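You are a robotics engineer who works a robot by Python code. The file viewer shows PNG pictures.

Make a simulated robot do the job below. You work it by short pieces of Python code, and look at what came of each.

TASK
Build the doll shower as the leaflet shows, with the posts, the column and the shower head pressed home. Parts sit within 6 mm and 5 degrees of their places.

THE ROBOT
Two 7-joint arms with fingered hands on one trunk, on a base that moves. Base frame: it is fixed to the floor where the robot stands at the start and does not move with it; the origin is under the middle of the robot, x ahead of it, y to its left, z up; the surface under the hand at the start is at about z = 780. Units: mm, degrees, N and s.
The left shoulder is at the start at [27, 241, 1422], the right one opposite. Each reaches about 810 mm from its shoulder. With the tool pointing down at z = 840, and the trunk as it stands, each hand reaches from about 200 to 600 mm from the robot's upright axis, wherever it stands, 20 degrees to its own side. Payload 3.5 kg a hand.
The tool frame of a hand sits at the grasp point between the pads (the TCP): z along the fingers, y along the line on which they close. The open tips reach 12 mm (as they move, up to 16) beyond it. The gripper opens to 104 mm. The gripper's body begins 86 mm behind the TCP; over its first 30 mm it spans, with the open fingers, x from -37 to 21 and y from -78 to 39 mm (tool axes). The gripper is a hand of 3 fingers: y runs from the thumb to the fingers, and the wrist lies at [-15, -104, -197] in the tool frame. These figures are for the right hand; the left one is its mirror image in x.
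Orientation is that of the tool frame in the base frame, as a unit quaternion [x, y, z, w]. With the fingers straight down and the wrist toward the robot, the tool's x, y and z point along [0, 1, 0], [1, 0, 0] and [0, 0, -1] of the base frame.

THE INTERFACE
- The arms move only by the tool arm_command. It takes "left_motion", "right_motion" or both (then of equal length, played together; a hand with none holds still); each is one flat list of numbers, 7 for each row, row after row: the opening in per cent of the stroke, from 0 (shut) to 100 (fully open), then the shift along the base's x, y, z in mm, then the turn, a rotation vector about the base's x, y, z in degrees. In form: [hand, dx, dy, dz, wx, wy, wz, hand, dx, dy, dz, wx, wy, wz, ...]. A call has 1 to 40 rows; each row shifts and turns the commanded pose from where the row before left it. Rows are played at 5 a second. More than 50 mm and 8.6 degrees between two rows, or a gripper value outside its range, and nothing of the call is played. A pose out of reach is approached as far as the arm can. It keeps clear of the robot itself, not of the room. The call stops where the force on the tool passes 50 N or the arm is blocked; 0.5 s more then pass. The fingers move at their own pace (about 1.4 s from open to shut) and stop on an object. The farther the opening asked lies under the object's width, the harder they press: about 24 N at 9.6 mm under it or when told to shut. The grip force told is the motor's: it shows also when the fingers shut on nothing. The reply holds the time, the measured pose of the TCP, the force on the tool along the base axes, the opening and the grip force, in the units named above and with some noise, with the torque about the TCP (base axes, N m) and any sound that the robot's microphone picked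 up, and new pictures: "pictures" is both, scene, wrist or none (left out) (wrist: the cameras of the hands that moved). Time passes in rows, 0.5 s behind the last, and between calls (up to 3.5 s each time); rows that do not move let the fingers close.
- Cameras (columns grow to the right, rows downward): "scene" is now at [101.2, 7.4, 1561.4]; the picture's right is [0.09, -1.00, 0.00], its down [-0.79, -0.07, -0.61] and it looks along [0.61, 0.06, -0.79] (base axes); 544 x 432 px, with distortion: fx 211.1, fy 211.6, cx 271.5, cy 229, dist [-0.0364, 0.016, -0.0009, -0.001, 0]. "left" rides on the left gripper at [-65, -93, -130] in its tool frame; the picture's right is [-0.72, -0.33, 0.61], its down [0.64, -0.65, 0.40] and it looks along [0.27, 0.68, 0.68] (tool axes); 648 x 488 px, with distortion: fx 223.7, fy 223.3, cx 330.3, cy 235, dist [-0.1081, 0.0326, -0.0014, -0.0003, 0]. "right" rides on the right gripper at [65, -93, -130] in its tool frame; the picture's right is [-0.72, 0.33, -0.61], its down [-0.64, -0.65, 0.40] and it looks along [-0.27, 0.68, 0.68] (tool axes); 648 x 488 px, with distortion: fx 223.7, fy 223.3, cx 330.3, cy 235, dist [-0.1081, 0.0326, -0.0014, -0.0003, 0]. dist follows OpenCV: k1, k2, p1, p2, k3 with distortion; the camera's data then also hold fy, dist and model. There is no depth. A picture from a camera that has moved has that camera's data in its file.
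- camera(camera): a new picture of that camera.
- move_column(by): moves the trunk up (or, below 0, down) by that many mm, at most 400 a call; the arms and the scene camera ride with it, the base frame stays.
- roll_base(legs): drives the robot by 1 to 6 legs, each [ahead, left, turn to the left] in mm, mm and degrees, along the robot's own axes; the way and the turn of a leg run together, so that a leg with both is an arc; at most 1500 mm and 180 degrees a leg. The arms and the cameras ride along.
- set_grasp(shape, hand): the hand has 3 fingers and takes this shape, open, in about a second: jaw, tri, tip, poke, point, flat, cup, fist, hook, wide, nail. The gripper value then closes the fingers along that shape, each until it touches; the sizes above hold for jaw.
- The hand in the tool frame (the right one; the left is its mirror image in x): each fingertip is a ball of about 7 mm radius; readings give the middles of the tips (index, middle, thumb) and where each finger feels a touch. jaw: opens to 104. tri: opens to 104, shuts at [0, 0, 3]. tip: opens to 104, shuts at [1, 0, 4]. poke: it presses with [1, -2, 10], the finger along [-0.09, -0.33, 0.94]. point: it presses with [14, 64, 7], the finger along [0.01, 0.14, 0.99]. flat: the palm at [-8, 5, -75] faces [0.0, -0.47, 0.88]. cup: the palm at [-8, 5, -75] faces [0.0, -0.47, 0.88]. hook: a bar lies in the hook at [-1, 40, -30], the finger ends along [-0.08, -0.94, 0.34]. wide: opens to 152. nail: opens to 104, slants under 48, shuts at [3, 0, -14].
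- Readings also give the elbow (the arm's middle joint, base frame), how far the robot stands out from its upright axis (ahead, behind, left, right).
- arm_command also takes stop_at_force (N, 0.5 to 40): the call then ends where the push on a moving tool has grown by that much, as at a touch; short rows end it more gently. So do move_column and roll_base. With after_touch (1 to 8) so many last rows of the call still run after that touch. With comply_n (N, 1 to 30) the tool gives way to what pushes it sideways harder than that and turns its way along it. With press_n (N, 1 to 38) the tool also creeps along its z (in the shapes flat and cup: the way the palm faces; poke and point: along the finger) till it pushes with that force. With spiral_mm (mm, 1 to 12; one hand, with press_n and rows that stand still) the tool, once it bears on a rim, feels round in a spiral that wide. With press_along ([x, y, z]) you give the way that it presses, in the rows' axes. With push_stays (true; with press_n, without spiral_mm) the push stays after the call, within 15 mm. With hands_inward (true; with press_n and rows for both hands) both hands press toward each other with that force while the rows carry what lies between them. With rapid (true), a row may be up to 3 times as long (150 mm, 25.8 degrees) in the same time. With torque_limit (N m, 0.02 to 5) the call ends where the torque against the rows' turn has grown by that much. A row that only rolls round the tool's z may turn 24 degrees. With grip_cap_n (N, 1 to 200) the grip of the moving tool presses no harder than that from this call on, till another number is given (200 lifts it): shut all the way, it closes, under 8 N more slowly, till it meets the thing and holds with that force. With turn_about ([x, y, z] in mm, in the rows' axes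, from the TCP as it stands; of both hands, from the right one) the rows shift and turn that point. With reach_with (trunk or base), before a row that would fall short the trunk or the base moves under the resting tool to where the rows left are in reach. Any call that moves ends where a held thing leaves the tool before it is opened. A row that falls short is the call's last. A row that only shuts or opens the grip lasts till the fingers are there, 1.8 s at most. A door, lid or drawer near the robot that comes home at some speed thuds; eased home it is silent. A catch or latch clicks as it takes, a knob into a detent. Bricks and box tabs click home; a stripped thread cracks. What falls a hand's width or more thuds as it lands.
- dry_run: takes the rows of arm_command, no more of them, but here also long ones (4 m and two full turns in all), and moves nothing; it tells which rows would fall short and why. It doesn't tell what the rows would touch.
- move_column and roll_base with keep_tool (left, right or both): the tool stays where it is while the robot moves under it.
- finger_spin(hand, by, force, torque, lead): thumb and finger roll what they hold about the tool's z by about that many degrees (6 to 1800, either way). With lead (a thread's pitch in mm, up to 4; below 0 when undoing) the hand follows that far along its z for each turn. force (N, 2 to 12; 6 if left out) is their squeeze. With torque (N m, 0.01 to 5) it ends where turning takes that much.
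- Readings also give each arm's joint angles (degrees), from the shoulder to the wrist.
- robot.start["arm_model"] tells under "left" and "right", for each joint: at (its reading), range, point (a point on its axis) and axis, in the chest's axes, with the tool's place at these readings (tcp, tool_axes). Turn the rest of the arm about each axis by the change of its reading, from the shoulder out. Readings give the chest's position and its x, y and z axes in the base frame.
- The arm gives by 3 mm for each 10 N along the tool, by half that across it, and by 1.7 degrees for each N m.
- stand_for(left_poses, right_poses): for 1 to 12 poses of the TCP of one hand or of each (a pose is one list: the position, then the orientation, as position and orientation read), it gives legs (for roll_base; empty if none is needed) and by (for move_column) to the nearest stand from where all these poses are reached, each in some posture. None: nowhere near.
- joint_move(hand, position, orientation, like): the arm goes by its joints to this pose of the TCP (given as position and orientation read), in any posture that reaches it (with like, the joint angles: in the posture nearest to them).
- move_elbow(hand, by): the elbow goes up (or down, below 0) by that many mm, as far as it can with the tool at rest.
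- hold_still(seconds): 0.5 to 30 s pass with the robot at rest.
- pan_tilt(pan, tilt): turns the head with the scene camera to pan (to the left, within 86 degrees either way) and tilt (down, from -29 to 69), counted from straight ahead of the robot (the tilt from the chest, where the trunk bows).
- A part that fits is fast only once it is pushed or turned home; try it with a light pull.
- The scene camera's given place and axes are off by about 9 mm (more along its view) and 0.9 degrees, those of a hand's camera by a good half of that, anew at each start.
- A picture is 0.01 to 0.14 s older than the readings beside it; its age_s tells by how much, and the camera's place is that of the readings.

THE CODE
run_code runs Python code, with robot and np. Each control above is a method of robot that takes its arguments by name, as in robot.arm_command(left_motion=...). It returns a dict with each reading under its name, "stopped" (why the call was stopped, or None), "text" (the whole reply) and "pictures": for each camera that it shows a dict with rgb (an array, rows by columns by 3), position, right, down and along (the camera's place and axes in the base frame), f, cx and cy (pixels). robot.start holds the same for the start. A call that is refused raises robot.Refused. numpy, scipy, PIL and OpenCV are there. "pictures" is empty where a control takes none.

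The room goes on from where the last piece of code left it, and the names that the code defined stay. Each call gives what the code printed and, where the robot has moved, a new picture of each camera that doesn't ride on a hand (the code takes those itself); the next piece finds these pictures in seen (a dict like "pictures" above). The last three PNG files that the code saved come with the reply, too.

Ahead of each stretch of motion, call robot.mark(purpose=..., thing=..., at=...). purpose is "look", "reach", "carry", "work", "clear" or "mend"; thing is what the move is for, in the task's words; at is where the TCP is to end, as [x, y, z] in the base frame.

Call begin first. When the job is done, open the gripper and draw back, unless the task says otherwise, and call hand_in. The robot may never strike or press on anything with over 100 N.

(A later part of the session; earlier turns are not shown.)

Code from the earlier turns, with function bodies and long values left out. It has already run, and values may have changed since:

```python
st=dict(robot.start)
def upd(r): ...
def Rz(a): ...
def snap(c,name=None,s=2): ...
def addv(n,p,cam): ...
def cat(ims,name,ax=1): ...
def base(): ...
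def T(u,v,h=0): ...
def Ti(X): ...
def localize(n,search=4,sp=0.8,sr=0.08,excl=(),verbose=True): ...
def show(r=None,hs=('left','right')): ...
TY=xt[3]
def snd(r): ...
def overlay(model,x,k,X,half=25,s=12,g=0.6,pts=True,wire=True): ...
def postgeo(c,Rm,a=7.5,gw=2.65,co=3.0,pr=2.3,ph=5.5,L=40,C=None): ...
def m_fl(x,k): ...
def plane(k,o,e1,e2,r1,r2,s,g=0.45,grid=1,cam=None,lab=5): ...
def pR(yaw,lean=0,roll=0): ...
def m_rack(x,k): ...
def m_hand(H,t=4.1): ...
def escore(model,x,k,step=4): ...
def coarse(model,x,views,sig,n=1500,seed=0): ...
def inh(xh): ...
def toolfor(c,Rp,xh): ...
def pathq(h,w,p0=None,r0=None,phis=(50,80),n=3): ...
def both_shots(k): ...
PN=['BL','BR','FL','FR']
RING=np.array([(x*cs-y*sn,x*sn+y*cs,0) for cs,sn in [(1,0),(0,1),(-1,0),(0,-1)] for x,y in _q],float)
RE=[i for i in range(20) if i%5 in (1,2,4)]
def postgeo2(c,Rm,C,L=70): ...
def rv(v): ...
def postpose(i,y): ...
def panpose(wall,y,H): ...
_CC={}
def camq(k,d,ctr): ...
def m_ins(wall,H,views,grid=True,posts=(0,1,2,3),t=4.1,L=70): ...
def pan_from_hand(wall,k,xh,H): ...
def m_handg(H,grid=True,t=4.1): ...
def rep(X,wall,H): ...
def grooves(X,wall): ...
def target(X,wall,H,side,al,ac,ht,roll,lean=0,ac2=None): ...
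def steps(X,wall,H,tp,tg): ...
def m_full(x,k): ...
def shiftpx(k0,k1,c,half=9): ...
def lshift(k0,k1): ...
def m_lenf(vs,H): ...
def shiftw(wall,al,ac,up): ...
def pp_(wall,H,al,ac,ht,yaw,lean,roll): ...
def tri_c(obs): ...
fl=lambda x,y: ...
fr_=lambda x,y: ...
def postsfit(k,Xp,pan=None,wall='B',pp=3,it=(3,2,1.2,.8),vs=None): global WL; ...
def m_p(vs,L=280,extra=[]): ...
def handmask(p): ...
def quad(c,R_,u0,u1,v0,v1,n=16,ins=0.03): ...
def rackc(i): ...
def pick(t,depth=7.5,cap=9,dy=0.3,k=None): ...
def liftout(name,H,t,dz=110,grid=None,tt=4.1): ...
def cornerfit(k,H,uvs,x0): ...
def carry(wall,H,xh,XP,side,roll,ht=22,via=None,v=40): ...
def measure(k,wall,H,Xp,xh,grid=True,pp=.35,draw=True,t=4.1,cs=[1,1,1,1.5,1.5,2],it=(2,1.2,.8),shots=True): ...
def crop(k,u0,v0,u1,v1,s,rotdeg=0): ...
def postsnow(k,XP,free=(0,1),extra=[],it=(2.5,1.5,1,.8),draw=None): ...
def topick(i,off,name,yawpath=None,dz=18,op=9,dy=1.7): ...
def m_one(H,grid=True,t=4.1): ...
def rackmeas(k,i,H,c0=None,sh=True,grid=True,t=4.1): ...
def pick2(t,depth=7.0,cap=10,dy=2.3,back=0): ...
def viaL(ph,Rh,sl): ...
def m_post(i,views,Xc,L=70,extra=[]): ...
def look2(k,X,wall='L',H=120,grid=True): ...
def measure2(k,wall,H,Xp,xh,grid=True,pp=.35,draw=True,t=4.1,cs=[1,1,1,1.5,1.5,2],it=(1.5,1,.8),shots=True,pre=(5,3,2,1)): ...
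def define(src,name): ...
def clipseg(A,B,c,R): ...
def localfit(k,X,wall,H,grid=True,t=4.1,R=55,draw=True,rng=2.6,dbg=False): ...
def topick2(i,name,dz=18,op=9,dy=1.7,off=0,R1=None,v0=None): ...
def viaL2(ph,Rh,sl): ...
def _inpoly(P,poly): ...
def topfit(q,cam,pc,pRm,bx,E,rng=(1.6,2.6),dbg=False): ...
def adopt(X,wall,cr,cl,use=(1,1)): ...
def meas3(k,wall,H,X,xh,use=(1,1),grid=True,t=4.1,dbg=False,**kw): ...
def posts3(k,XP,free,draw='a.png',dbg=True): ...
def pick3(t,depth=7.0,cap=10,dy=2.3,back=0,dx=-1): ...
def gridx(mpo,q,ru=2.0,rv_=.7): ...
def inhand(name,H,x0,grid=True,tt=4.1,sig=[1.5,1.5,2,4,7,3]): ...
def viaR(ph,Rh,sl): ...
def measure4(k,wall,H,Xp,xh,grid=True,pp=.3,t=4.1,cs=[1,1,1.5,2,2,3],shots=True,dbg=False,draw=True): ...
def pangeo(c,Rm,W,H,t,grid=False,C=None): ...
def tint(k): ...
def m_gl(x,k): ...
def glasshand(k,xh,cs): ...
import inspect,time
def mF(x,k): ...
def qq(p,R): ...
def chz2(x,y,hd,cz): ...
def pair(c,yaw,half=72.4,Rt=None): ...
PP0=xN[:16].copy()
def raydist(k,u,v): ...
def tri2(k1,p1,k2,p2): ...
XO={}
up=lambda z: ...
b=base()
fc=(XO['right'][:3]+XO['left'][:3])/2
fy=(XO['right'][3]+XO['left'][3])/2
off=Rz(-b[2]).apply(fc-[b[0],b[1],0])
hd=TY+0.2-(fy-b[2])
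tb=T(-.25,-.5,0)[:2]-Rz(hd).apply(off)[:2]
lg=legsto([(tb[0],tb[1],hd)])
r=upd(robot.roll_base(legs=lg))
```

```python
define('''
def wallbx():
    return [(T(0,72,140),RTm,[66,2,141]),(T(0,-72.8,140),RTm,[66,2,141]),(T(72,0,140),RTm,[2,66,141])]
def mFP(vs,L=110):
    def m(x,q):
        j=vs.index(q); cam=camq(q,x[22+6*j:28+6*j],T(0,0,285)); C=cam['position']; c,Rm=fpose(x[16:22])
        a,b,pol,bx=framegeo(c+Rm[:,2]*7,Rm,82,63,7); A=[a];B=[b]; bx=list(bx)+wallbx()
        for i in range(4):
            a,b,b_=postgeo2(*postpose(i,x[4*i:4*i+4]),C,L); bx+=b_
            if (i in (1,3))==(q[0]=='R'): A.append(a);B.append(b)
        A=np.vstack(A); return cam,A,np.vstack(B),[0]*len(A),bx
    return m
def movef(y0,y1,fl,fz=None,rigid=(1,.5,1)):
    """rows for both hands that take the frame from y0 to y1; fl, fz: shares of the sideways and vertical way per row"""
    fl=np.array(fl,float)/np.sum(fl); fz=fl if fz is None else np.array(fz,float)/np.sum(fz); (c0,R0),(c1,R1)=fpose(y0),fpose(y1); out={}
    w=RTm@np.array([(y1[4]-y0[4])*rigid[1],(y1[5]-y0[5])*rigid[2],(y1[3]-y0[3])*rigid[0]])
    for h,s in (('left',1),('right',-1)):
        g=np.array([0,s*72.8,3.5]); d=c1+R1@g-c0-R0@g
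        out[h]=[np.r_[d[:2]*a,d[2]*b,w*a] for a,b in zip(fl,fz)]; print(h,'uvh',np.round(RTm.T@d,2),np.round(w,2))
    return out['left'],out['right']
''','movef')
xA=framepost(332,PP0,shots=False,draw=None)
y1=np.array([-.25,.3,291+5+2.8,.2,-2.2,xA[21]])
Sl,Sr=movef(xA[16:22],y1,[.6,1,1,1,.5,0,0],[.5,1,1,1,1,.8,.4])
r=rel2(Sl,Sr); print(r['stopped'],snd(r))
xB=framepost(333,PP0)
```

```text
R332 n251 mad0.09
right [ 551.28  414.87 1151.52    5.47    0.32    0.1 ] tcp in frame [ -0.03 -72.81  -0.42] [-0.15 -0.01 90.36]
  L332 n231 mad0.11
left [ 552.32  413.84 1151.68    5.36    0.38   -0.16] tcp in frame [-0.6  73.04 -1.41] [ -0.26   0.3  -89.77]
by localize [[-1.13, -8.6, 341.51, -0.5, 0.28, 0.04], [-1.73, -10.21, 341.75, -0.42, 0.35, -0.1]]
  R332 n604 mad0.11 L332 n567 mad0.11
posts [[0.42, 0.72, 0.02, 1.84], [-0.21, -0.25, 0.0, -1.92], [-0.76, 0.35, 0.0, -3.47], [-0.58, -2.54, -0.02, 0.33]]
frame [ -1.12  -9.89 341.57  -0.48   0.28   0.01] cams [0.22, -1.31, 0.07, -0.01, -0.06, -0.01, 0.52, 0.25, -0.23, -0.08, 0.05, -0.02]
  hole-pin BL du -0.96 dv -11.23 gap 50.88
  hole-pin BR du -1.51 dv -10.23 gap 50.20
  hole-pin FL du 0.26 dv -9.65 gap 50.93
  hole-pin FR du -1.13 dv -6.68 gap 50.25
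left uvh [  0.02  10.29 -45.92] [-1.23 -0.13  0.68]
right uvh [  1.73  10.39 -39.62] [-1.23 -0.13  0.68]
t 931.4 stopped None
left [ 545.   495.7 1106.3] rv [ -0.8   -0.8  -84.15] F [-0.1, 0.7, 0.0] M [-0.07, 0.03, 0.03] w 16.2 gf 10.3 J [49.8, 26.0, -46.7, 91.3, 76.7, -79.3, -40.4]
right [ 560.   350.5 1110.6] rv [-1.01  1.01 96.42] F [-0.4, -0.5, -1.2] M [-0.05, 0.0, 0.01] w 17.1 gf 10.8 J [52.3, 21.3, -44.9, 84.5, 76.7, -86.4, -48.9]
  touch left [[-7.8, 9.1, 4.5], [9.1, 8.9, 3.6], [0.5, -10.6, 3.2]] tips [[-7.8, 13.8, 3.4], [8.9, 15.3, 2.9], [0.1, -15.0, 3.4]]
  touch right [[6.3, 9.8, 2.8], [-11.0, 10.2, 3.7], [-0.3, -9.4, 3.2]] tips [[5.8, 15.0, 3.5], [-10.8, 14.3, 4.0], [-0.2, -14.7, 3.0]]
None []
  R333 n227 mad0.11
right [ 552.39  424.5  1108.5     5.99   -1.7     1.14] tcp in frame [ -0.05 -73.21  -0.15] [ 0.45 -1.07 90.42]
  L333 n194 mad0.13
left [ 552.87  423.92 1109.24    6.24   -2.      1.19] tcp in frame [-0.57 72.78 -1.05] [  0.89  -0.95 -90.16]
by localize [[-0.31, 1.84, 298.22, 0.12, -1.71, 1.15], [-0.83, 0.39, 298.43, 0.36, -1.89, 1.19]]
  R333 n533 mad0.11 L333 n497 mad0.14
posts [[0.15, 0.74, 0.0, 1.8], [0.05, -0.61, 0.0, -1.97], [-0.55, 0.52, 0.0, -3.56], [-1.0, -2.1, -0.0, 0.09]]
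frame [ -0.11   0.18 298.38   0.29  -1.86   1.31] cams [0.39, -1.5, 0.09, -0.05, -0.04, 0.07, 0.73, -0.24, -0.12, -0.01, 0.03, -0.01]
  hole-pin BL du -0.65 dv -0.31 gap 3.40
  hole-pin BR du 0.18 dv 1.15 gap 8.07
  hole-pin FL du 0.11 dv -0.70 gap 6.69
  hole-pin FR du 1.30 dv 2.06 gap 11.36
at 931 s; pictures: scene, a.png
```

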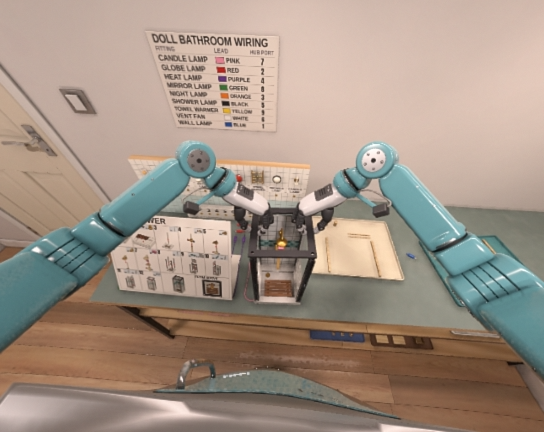

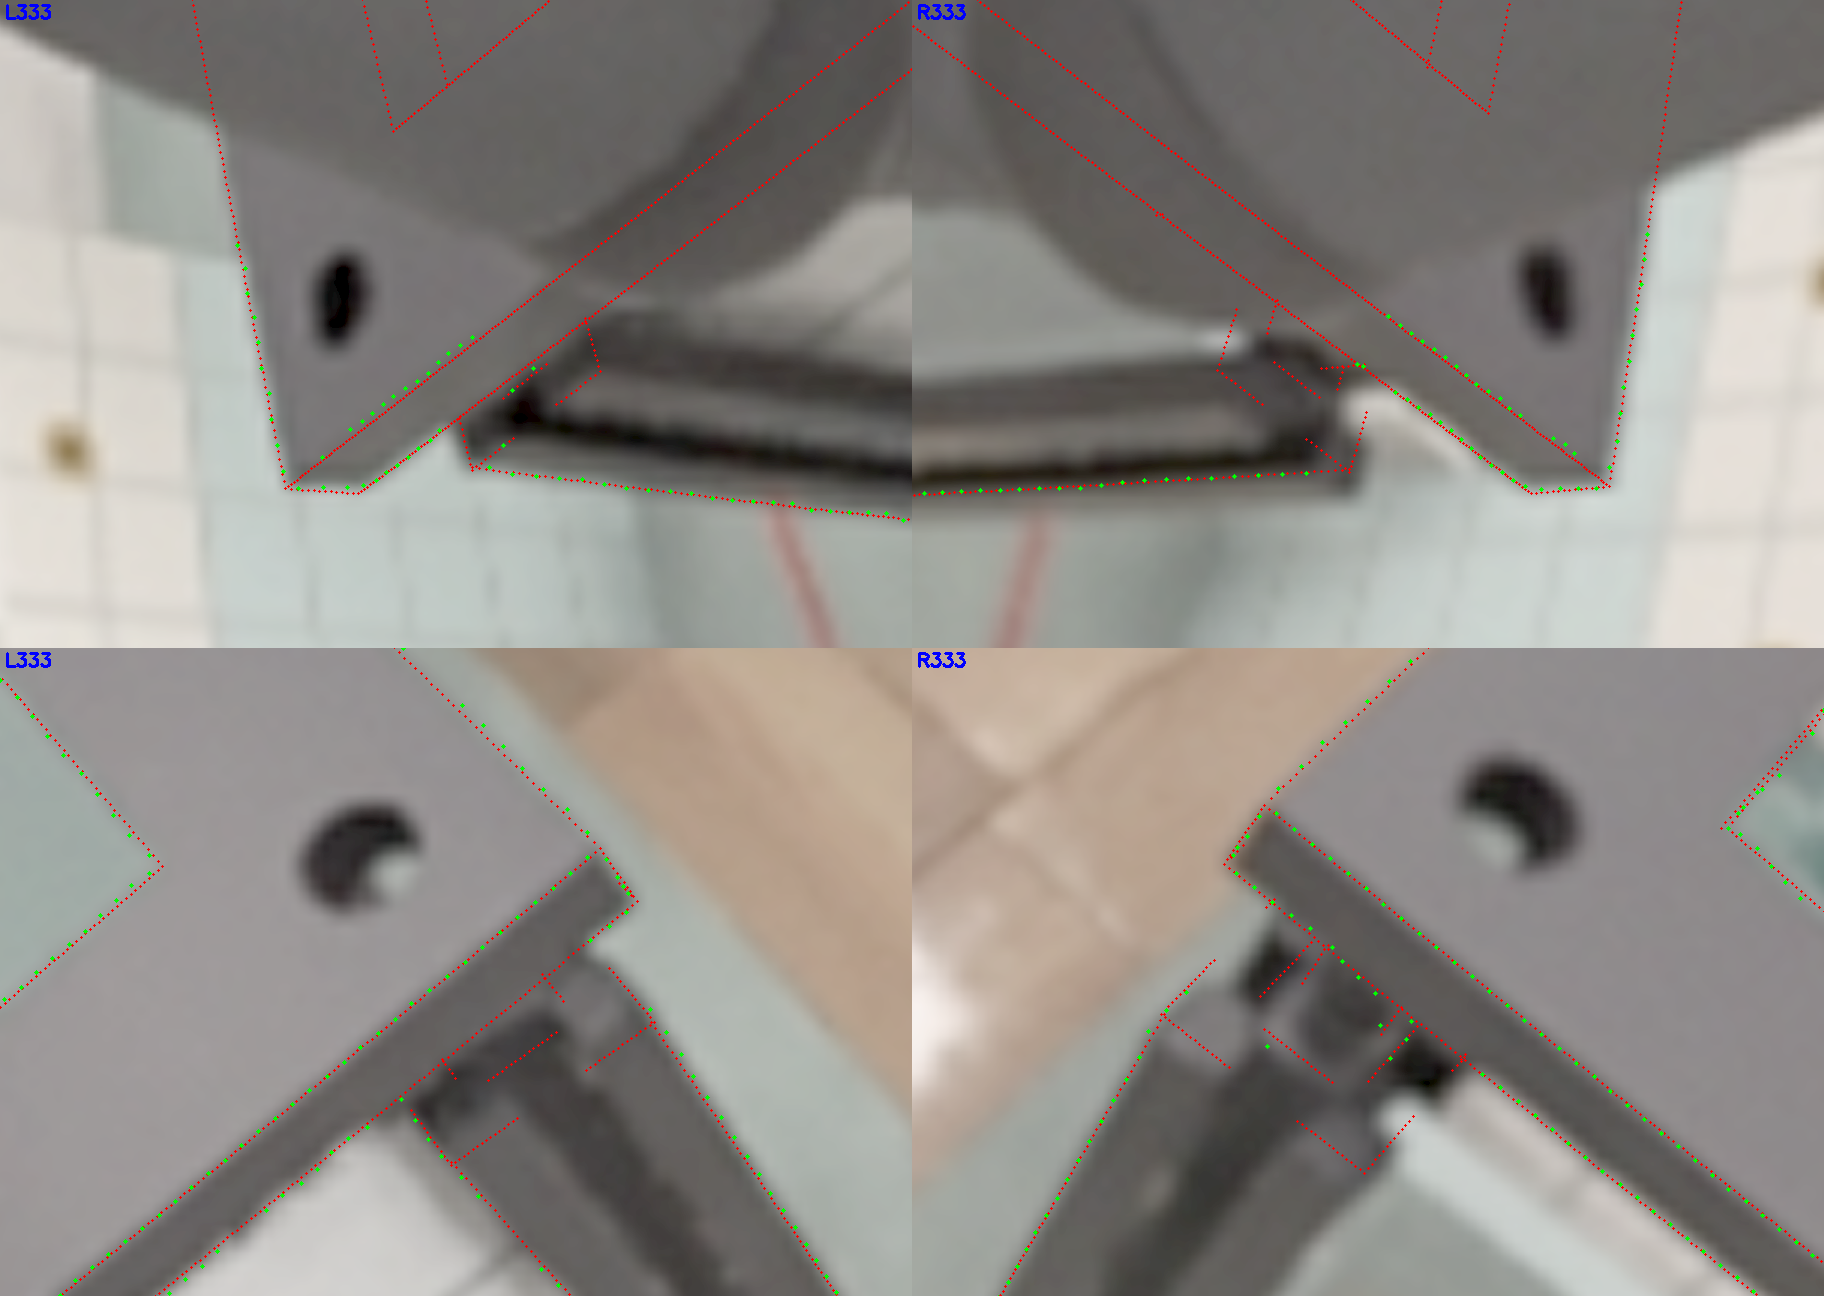

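```python
print(np.round(RING,2).tolist(),RE)
define('''
def postgeo3(c,Rm,C,L=110):
    a,b,bx=postgeo2(c,Rm,C,L); d=Rm.T@(C-c); A=[];B=[]
    for n in ([1,0],[-1,0],[0,1],[0,-1]):
        n=np.array(n,float); t=np.array([-n[1],n[0]])
        if (d[:2]-n*PA)@n>0.3*np.linalg.norm(d[:2]):
            for s in (1,-1):
                p=np.r_[n*PA+t*s*PG,0]; A.append(p-[0,0,4]);B.append(p-[0,0,L])
    if A: a=np.vstack([a,c+np.array(A)@Rm.T]); b=np.vstack([b,c+np.array(B)@Rm.T])
    return a,b,bx
''','postgeo3')
def mview(x,q,vs):
    j=vs.index(q); cam=camq(q,x[22+6*j:28+6*j],T(0,0,285)); C=cam['position']; c,Rm=fpose(x[16:22])
    a,b,pol,bx=framegeo(c+Rm[:,2]*7,Rm,82,63,7); A=[a];B=[b]; bx=list(bx)+wallbx()
    for i in range(4):
        a,b,b_=postgeo3(*postpose(i,x[4*i:4*i+4]),C,280); bx+=b_
        if (i in (1,3))==(q[0]=='R'): A.append(a);B.append(b)
    A=np.vstack(A); return cam,A,np.vstack(B),[0]*len(A),bx
vs=['R333','L333']; ims=[]
for q,i in ((vs[1],0),(vs[0],1),(vs[1],2),(vs[0],3)):
    pc=postpose(i,xB[4*i:4*i+4])[0]; ims.append(overlay(lambda x,q:mview(x,q,vs),xB,q,pc-[0,0,105],(68,30) if i<2 else (68,55),7,.55,False))
cat([np.hstack(ims[:2]),np.hstack(ims[2:])],'a.png',0)
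```

```text
[[4.1, 2.55, 0.0], [7.55, 2.55, 0.0], [7.55, 7.55, 0.0], [2.55, 7.55, 0.0], [2.55, 4.1, 0.0], [-2.55, 4.1, 0.0], [-2.55, 7.55, 0.0], [-7.55, 7.55, 0.0], [-7.55, 2.55, 0.0], [-4.1, 2.55, 0.0], [-4.1, -2.55, 0.0], [-7.55, -2.55, 0.0], [-7.55, -7.55, 0.0], [-2.55, -7.55, 0.0], [-2.55, -4.1, 0.0], [2.55, -4.1, 0.0], [2.55, -7.55, 0.0], [7.55, -7.55, 0.0], [7.55, -2.55, 0.0], [4.1, -2.55, 0.0]] [1, 2, 4, 6, 7, 9, 11, 12, 14, 16, 17, 19]
at 931 s; pictures: a.png
```

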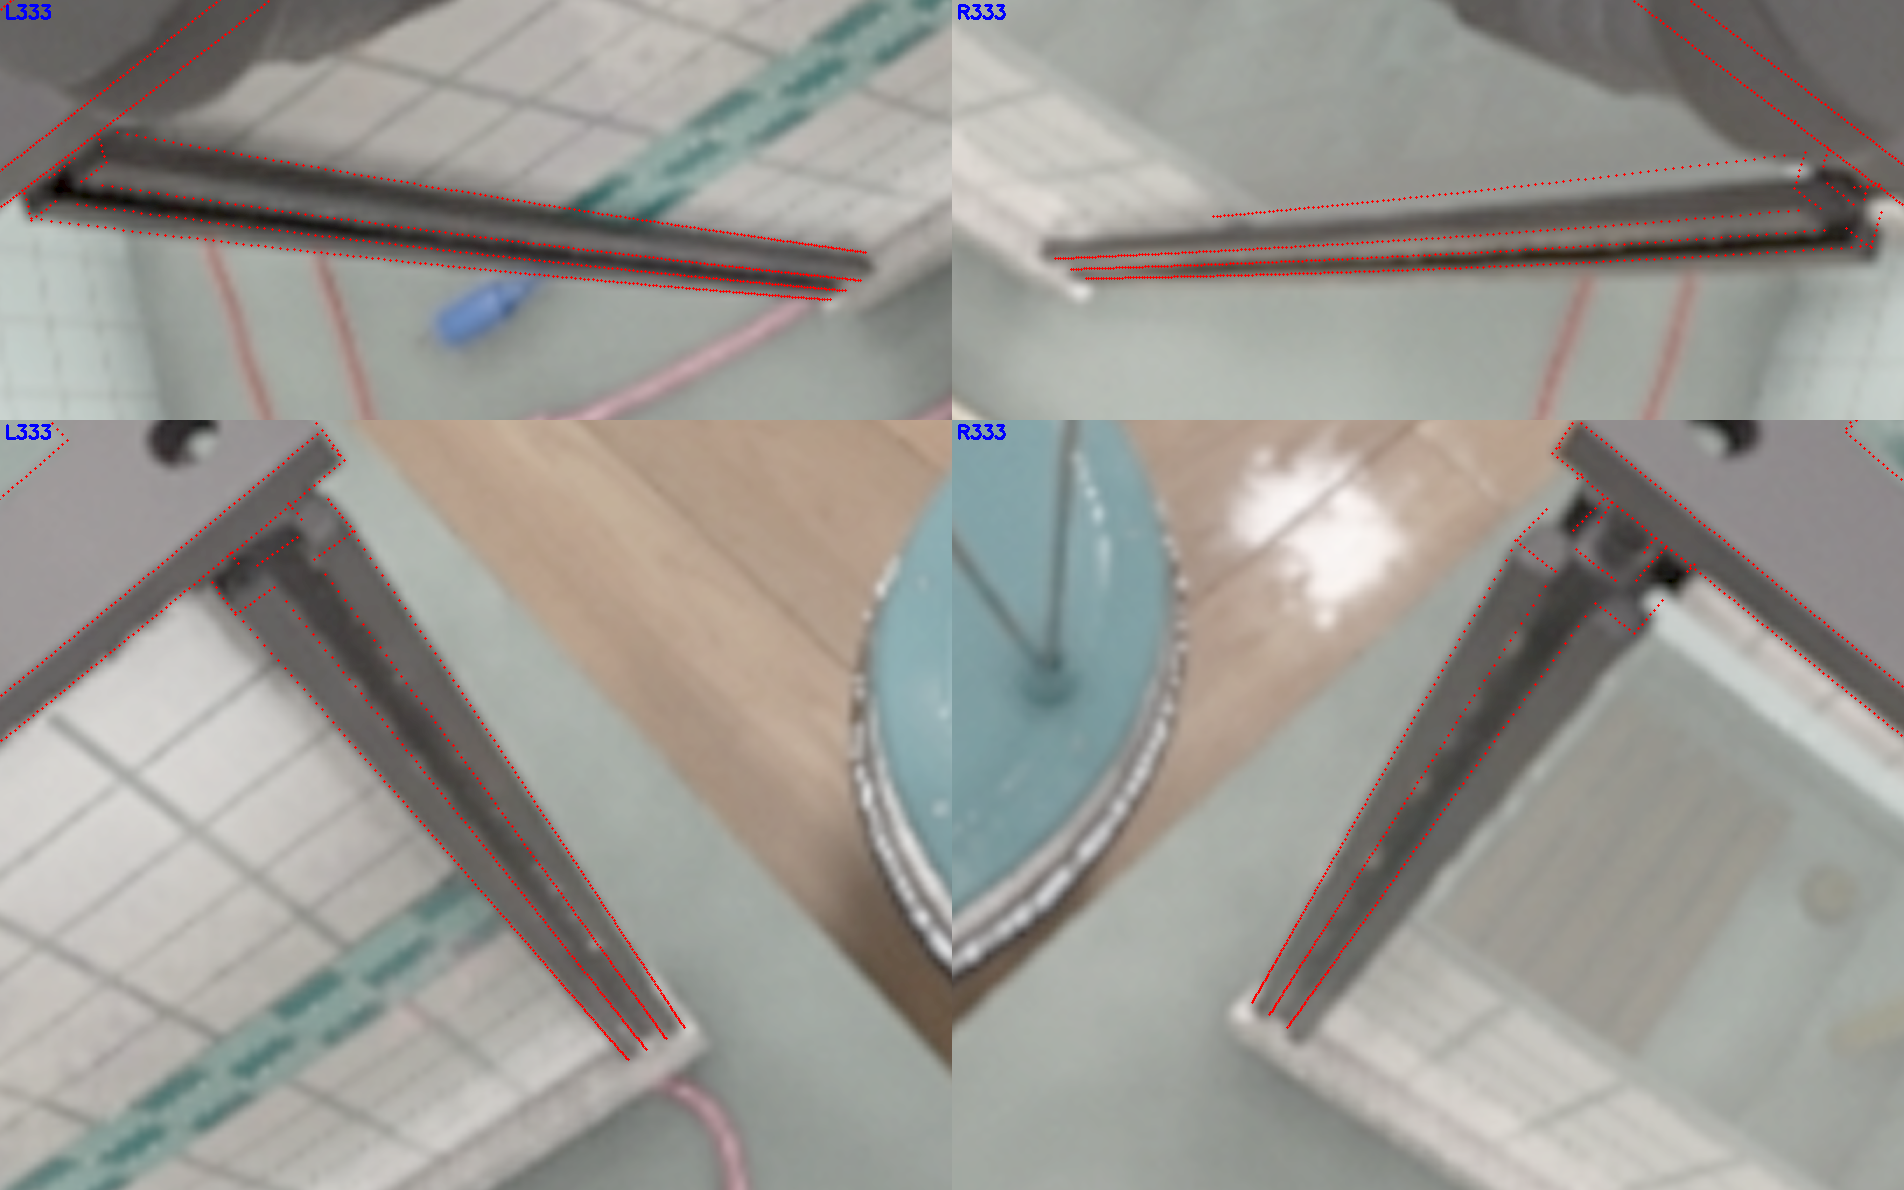

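```python
define('''
def wallbx(x=None):
    if x is None: x=PP0
    o=[]
    for i,j in ((0,2),(1,3),(0,1)):
        (p,Rp),(q,Rq)=postpose(i,x[4*i:4*i+4]),postpose(j,x[4*j:4*j+4]); ez=Rp[:,2]+Rq[:,2]; ez/=np.linalg.norm(ez); e=(p-q)/np.linalg.norm(p-q); n=np.cross(ez,e); n/=np.linalg.norm(n)
        o.append(((p+q)/2-ez*143,np.array([np.cross(n,ez),n,ez]).T,[67,1.3,141]))
    return o
def mFP(vs,L=275):
    def m(x,q):
        j=vs.index(q); cam=camq(q,x[22+6*j:28+6*j],T(0,0,285)); C=cam['position']; c,Rm=fpose(x[16:22])
        a,b,pol,bx=framegeo(c+Rm[:,2]*7,Rm,82,63,7); A=[a];B=[b]; bx=list(bx)+wallbx(x)
        for i in range(4):
            a,b,b_=postgeo3(*postpose(i,x[4*i:4*i+4]),C,L); bx+=b_
            if (i in (1,3))==(q[0]=='R'): A.append(a);B.append(b)
        A=np.vstack(A); return cam,A,np.vstack(B),[0]*len(A),bx
    return m
''','mFP')
PP1=PP0.copy(); PP1[4:6]=[.9,-2]; PP1[13]=-2.2
xA=framepost(332,PP1,pp=1,shots=False,draw='b.png')
xB=framepost(333,PP1,pp=1,shots=False,draw='a.png')
```

```text
R332 n249 mad0.10
right [ 551.28  414.86 1151.52    5.48    0.31    0.12] tcp in frame [ -0.04 -72.8   -0.43] [-0.14 -0.03 90.35]
  L332 n231 mad0.11
left [ 552.32  413.84 1151.68    5.36    0.38   -0.14] tcp in frame [-0.61 73.03 -1.42] [ -0.26   0.28 -89.77]
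by localize [[-1.14, -8.62, 341.52, -0.49, 0.28, 0.06], [-1.73, -10.2, 341.75, -0.43, 0.35, -0.08]]
  R332 n811 mad0.11 L332 n805 mad0.12
posts [[0.19, 1.28, 0.0, 1.38], [0.62, -1.85, -0.0, -1.5], [-1.62, -0.29, 0.0, -3.07], [-1.2, -2.02, 0.0, -0.11]]
frame [ -1.57  -9.29 341.68  -0.46   0.35   0.07] cams [-0.38, -0.51, 0.1, 0.12, 0.01, 0.03, 0.04, 0.58, -0.26, -0.11, 0.05, -0.01]
  hole-pin BL du -1.19 dv -11.18 gap 51.03
  hole-pin BR du -2.78 dv -7.97 gap 50.15
  hole-pin FL du 0.67 dv -8.43 gap 51.21
  hole-pin FR du -0.91 dv -6.64 gap 50.33
  R333 n228 mad0.11
right [ 552.39  424.5  1108.5     5.99   -1.7     1.15] tcp in frame [ -0.06 -73.21  -0.15] [ 0.45 -1.08 90.42]
  L333 n194 mad0.13
left [ 552.87  423.92 1109.24    6.24   -2.      1.19] tcp in frame [-0.57 72.78 -1.05] [  0.89  -0.95 -90.16]
by localize [[-0.31, 1.84, 298.22, 0.13, -1.71, 1.16], [-0.83, 0.4, 298.43, 0.36, -1.89, 1.19]]
  R333 n740 mad0.13 L333 n786 mad0.13
posts [[0.25, 1.1, -0.0, 1.14], [0.68, -1.61, -0.0, -1.11], [-1.72, -0.72, 0.0, -3.27], [-1.55, -1.81, -0.0, 0.06]]
frame [ -0.69   1.25 298.61   0.29  -1.8    1.43] cams [-0.3, -0.31, 0.23, 0.07, 0.02, 0.07, 0.08, 0.39, -0.1, -0.07, 0.04, -0.04]
  hole-pin BL du -1.35 dv 0.40 gap 3.56
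  hole-pin BR du -1.04 dv 3.25 gap 8.08
  hole-pin FL du 0.72 dv 1.64 gap 7.14
  hole-pin FR du 1.29 dv 2.83 gap 11.66
at 931 s; pictures: b.png, a.png
```

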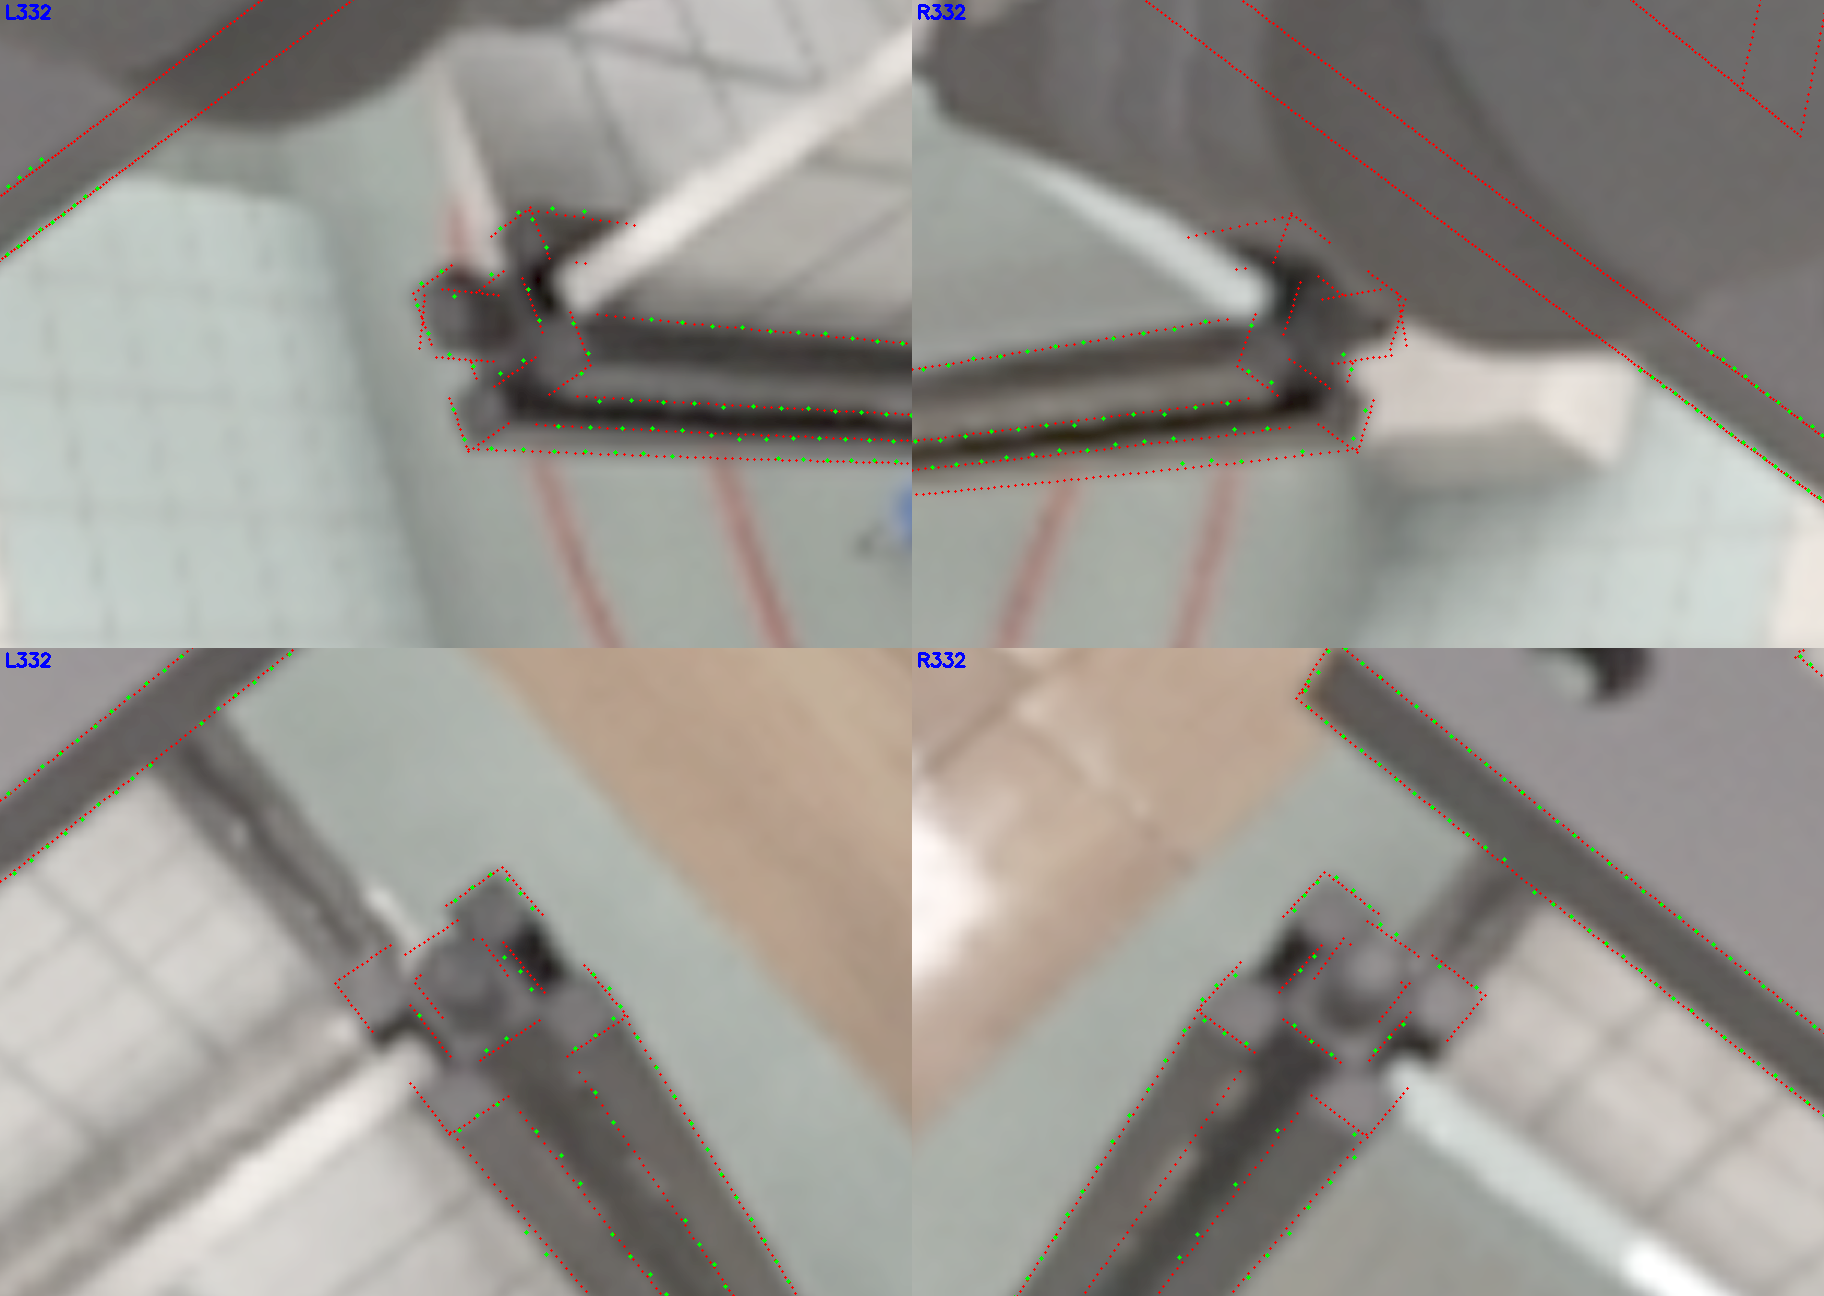

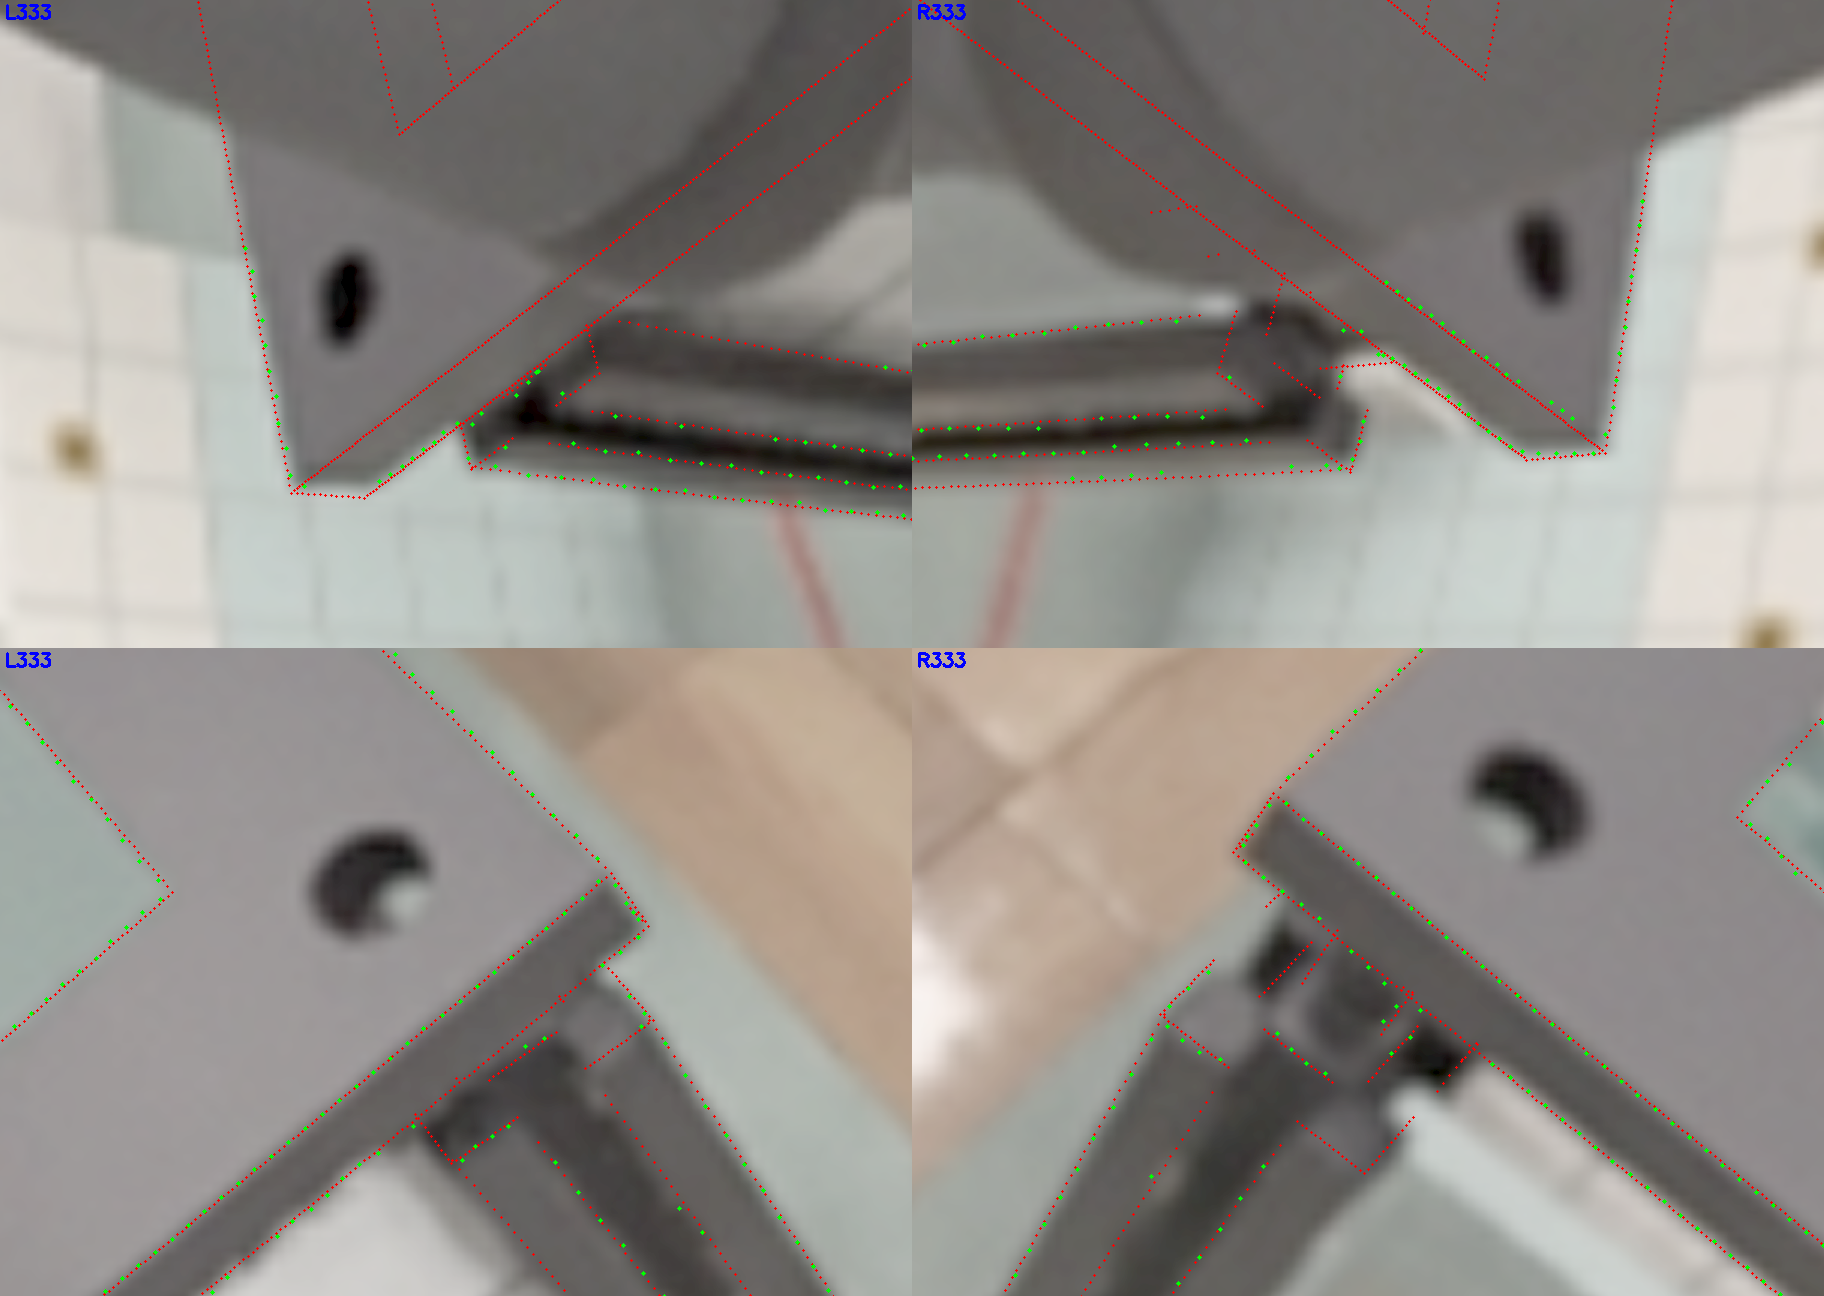

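```python
ps=snap('scene'); addv('S333',ps,'scene')
define('''
def jointfit(vs,P0,frames,it=(1.2,1,.8),skip=(),cams0=None,draw='a.png',L=275):
    ks=list(frames); nf=6*len(ks)
    def m(x,q):
        j=vs.index(q); cam=camq(q,x[16+nf+6*j:22+nf+6*j],T(0,0,285)); C=cam['position']; A=[];B=[]; bx=wallbx(x); k=int(q[1:])
        if k in ks:
            n=ks.index(k); c,Rm=fpose(x[16+6*n:22+6*n]); a,b,pol,b_=framegeo(c+Rm[:,2]*7,Rm,82,63,7); A.append(a);B.append(b); bx+=b_
        for i in range(4):
            a,b,b_=postgeo3(*postpose(i,x[4*i:4*i+4]),C,L); bx+=b_
            if (q,i) in skip or (k in ks and q[0]!='S' and (i in (1,3))!=(q[0]=='R')): continue
            A.append(a);B.append(b)
        A=np.vstack(A); return cam,A,np.vstack(B),[0]*len(A),bx
    x0=np.r_[P0[:16],np.ravel([frames[k] for k in ks]),np.ravel([(cams0 or {}).get(q,np.zeros(6)) for q in vs])]; xp=x0.copy(); xp[2:16:4]=0; xp[16+nf:]=0
    pri=np.r_[np.tile([2,2,.08,1.2],4),[3,3,3,2,2,2]*len(ks),np.ravel([[5,5,5,.5,.5,.5] if q[0]=='S' else [.6,.6,.5,.08,.08,.08] for q in vs])]
    x=efit(m,x0,vs,pri,iters=it,step=2,trim=1.0,xp=xp)
    P_=x[:16].reshape(4,4); print('posts',np.round(P_,2).tolist(),'gaps back %.1f left %.1f right %.1f front %.1f'%(144+P_[0,1]-P_[1,1],144+P_[0,0]-P_[2,0],144+P_[1,0]-P_[3,0],144+P_[2,1]-P_[3,1]))
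    print('frames',np.round(x[16:16+nf].reshape(-1,6),2).tolist()); print('cams',np.round(x[16+nf:].reshape(-1,6),2).tolist())
    if draw:
        rows_=[]
        for q in vs[:4]:
            r_=[]
            for i in range(4):
                pc=postpose(i,x[4*i:4*i+4])[0]; hf=int(np.clip(224*17/np.linalg.norm(pc-m(x,q)[0]['position']),12,44)); r_.append(cv2.resize(overlay(m,x,q,pc+[0,0,0],hf,220/hf,.5,True),(440,440)))
            rows_.append(np.hstack(r_))
        cat(rows_,draw,0)
    return x,m
''','jointfit')
t0=time.time()
vsJ=['R322','L322','R323','L323','R332','L332','R333','L333']
P_init=(xA[:16]+xB[:16]+PP0)/3; P_init[4:6]=[.6,-1.6]
xJ,mJ=jointfit(vsJ,P_init,{332:xA[16:22],333:xB[16:22]},skip=[('R322',0),('R323',0),('L323',1),('L322',1),('L322',3)],cams0={'R332':xA[22:28],'L332':xA[28:34],'R333':xB[22:28],'L333':xB[28:34]})
print(time.time()-t0)
for n,d in zip(PN,holes(np.r_[xJ[:16],xJ[22:28]])): print('  hole-pin',n,'du %.2f dv %.2f gap %.2f'%tuple(d))
```

```text
R322 n439 mad0.14 L322 n485 mad0.08 R323 n345 mad0.20 L323 n282 mad0.13 R332 n605 mad0.11 L332 n615 mad0.12 R333 n567 mad0.11 L333 n592 mad0.13
posts [[-0.15, 1.26, 0.01, -0.07], [0.14, -1.75, 0.0, 1.32], [-1.4, 0.16, 0.01, -1.41], [-1.15, -2.14, 0.0, -3.67]] gaps back 147.0 left 145.3 right 145.3 front 146.3
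frames [[-1.7, -9.3, 341.53, -0.47, 0.35, 0.06], [-0.78, 1.14, 298.4, 0.29, -1.8, 1.39]]
cams [[-0.46, -0.48, -0.07, 0.08, -0.02, -0.03], [-0.27, 0.44, -0.19, -0.09, 0.01, 0.0], [0.48, -0.26, 0.05, 0.02, 0.01, 0.05], [-0.19, 0.66, -0.11, -0.02, -0.02, 0.08], [-0.52, -0.62, -0.01, 0.08, 0.02, 0.02], [-0.09, 0.62, -0.39, -0.08, 0.05, -0.03], [-0.37, -0.47, 0.03, 0.05, 0.02, 0.07], [-0.01, 0.41, -0.24, -0.04, 0.06, -0.05]]
114.86700868606567
  hole-pin BL du -1.01 dv 0.12 gap 3.38
  hole-pin BR du -0.59 dv 3.28 gap 7.92
  hole-pin FL du 0.32 dv 0.63 gap 6.88
  hole-pin FR du 0.78 dv 3.07 gap 11.42
at 931 s; pictures: a.png
```

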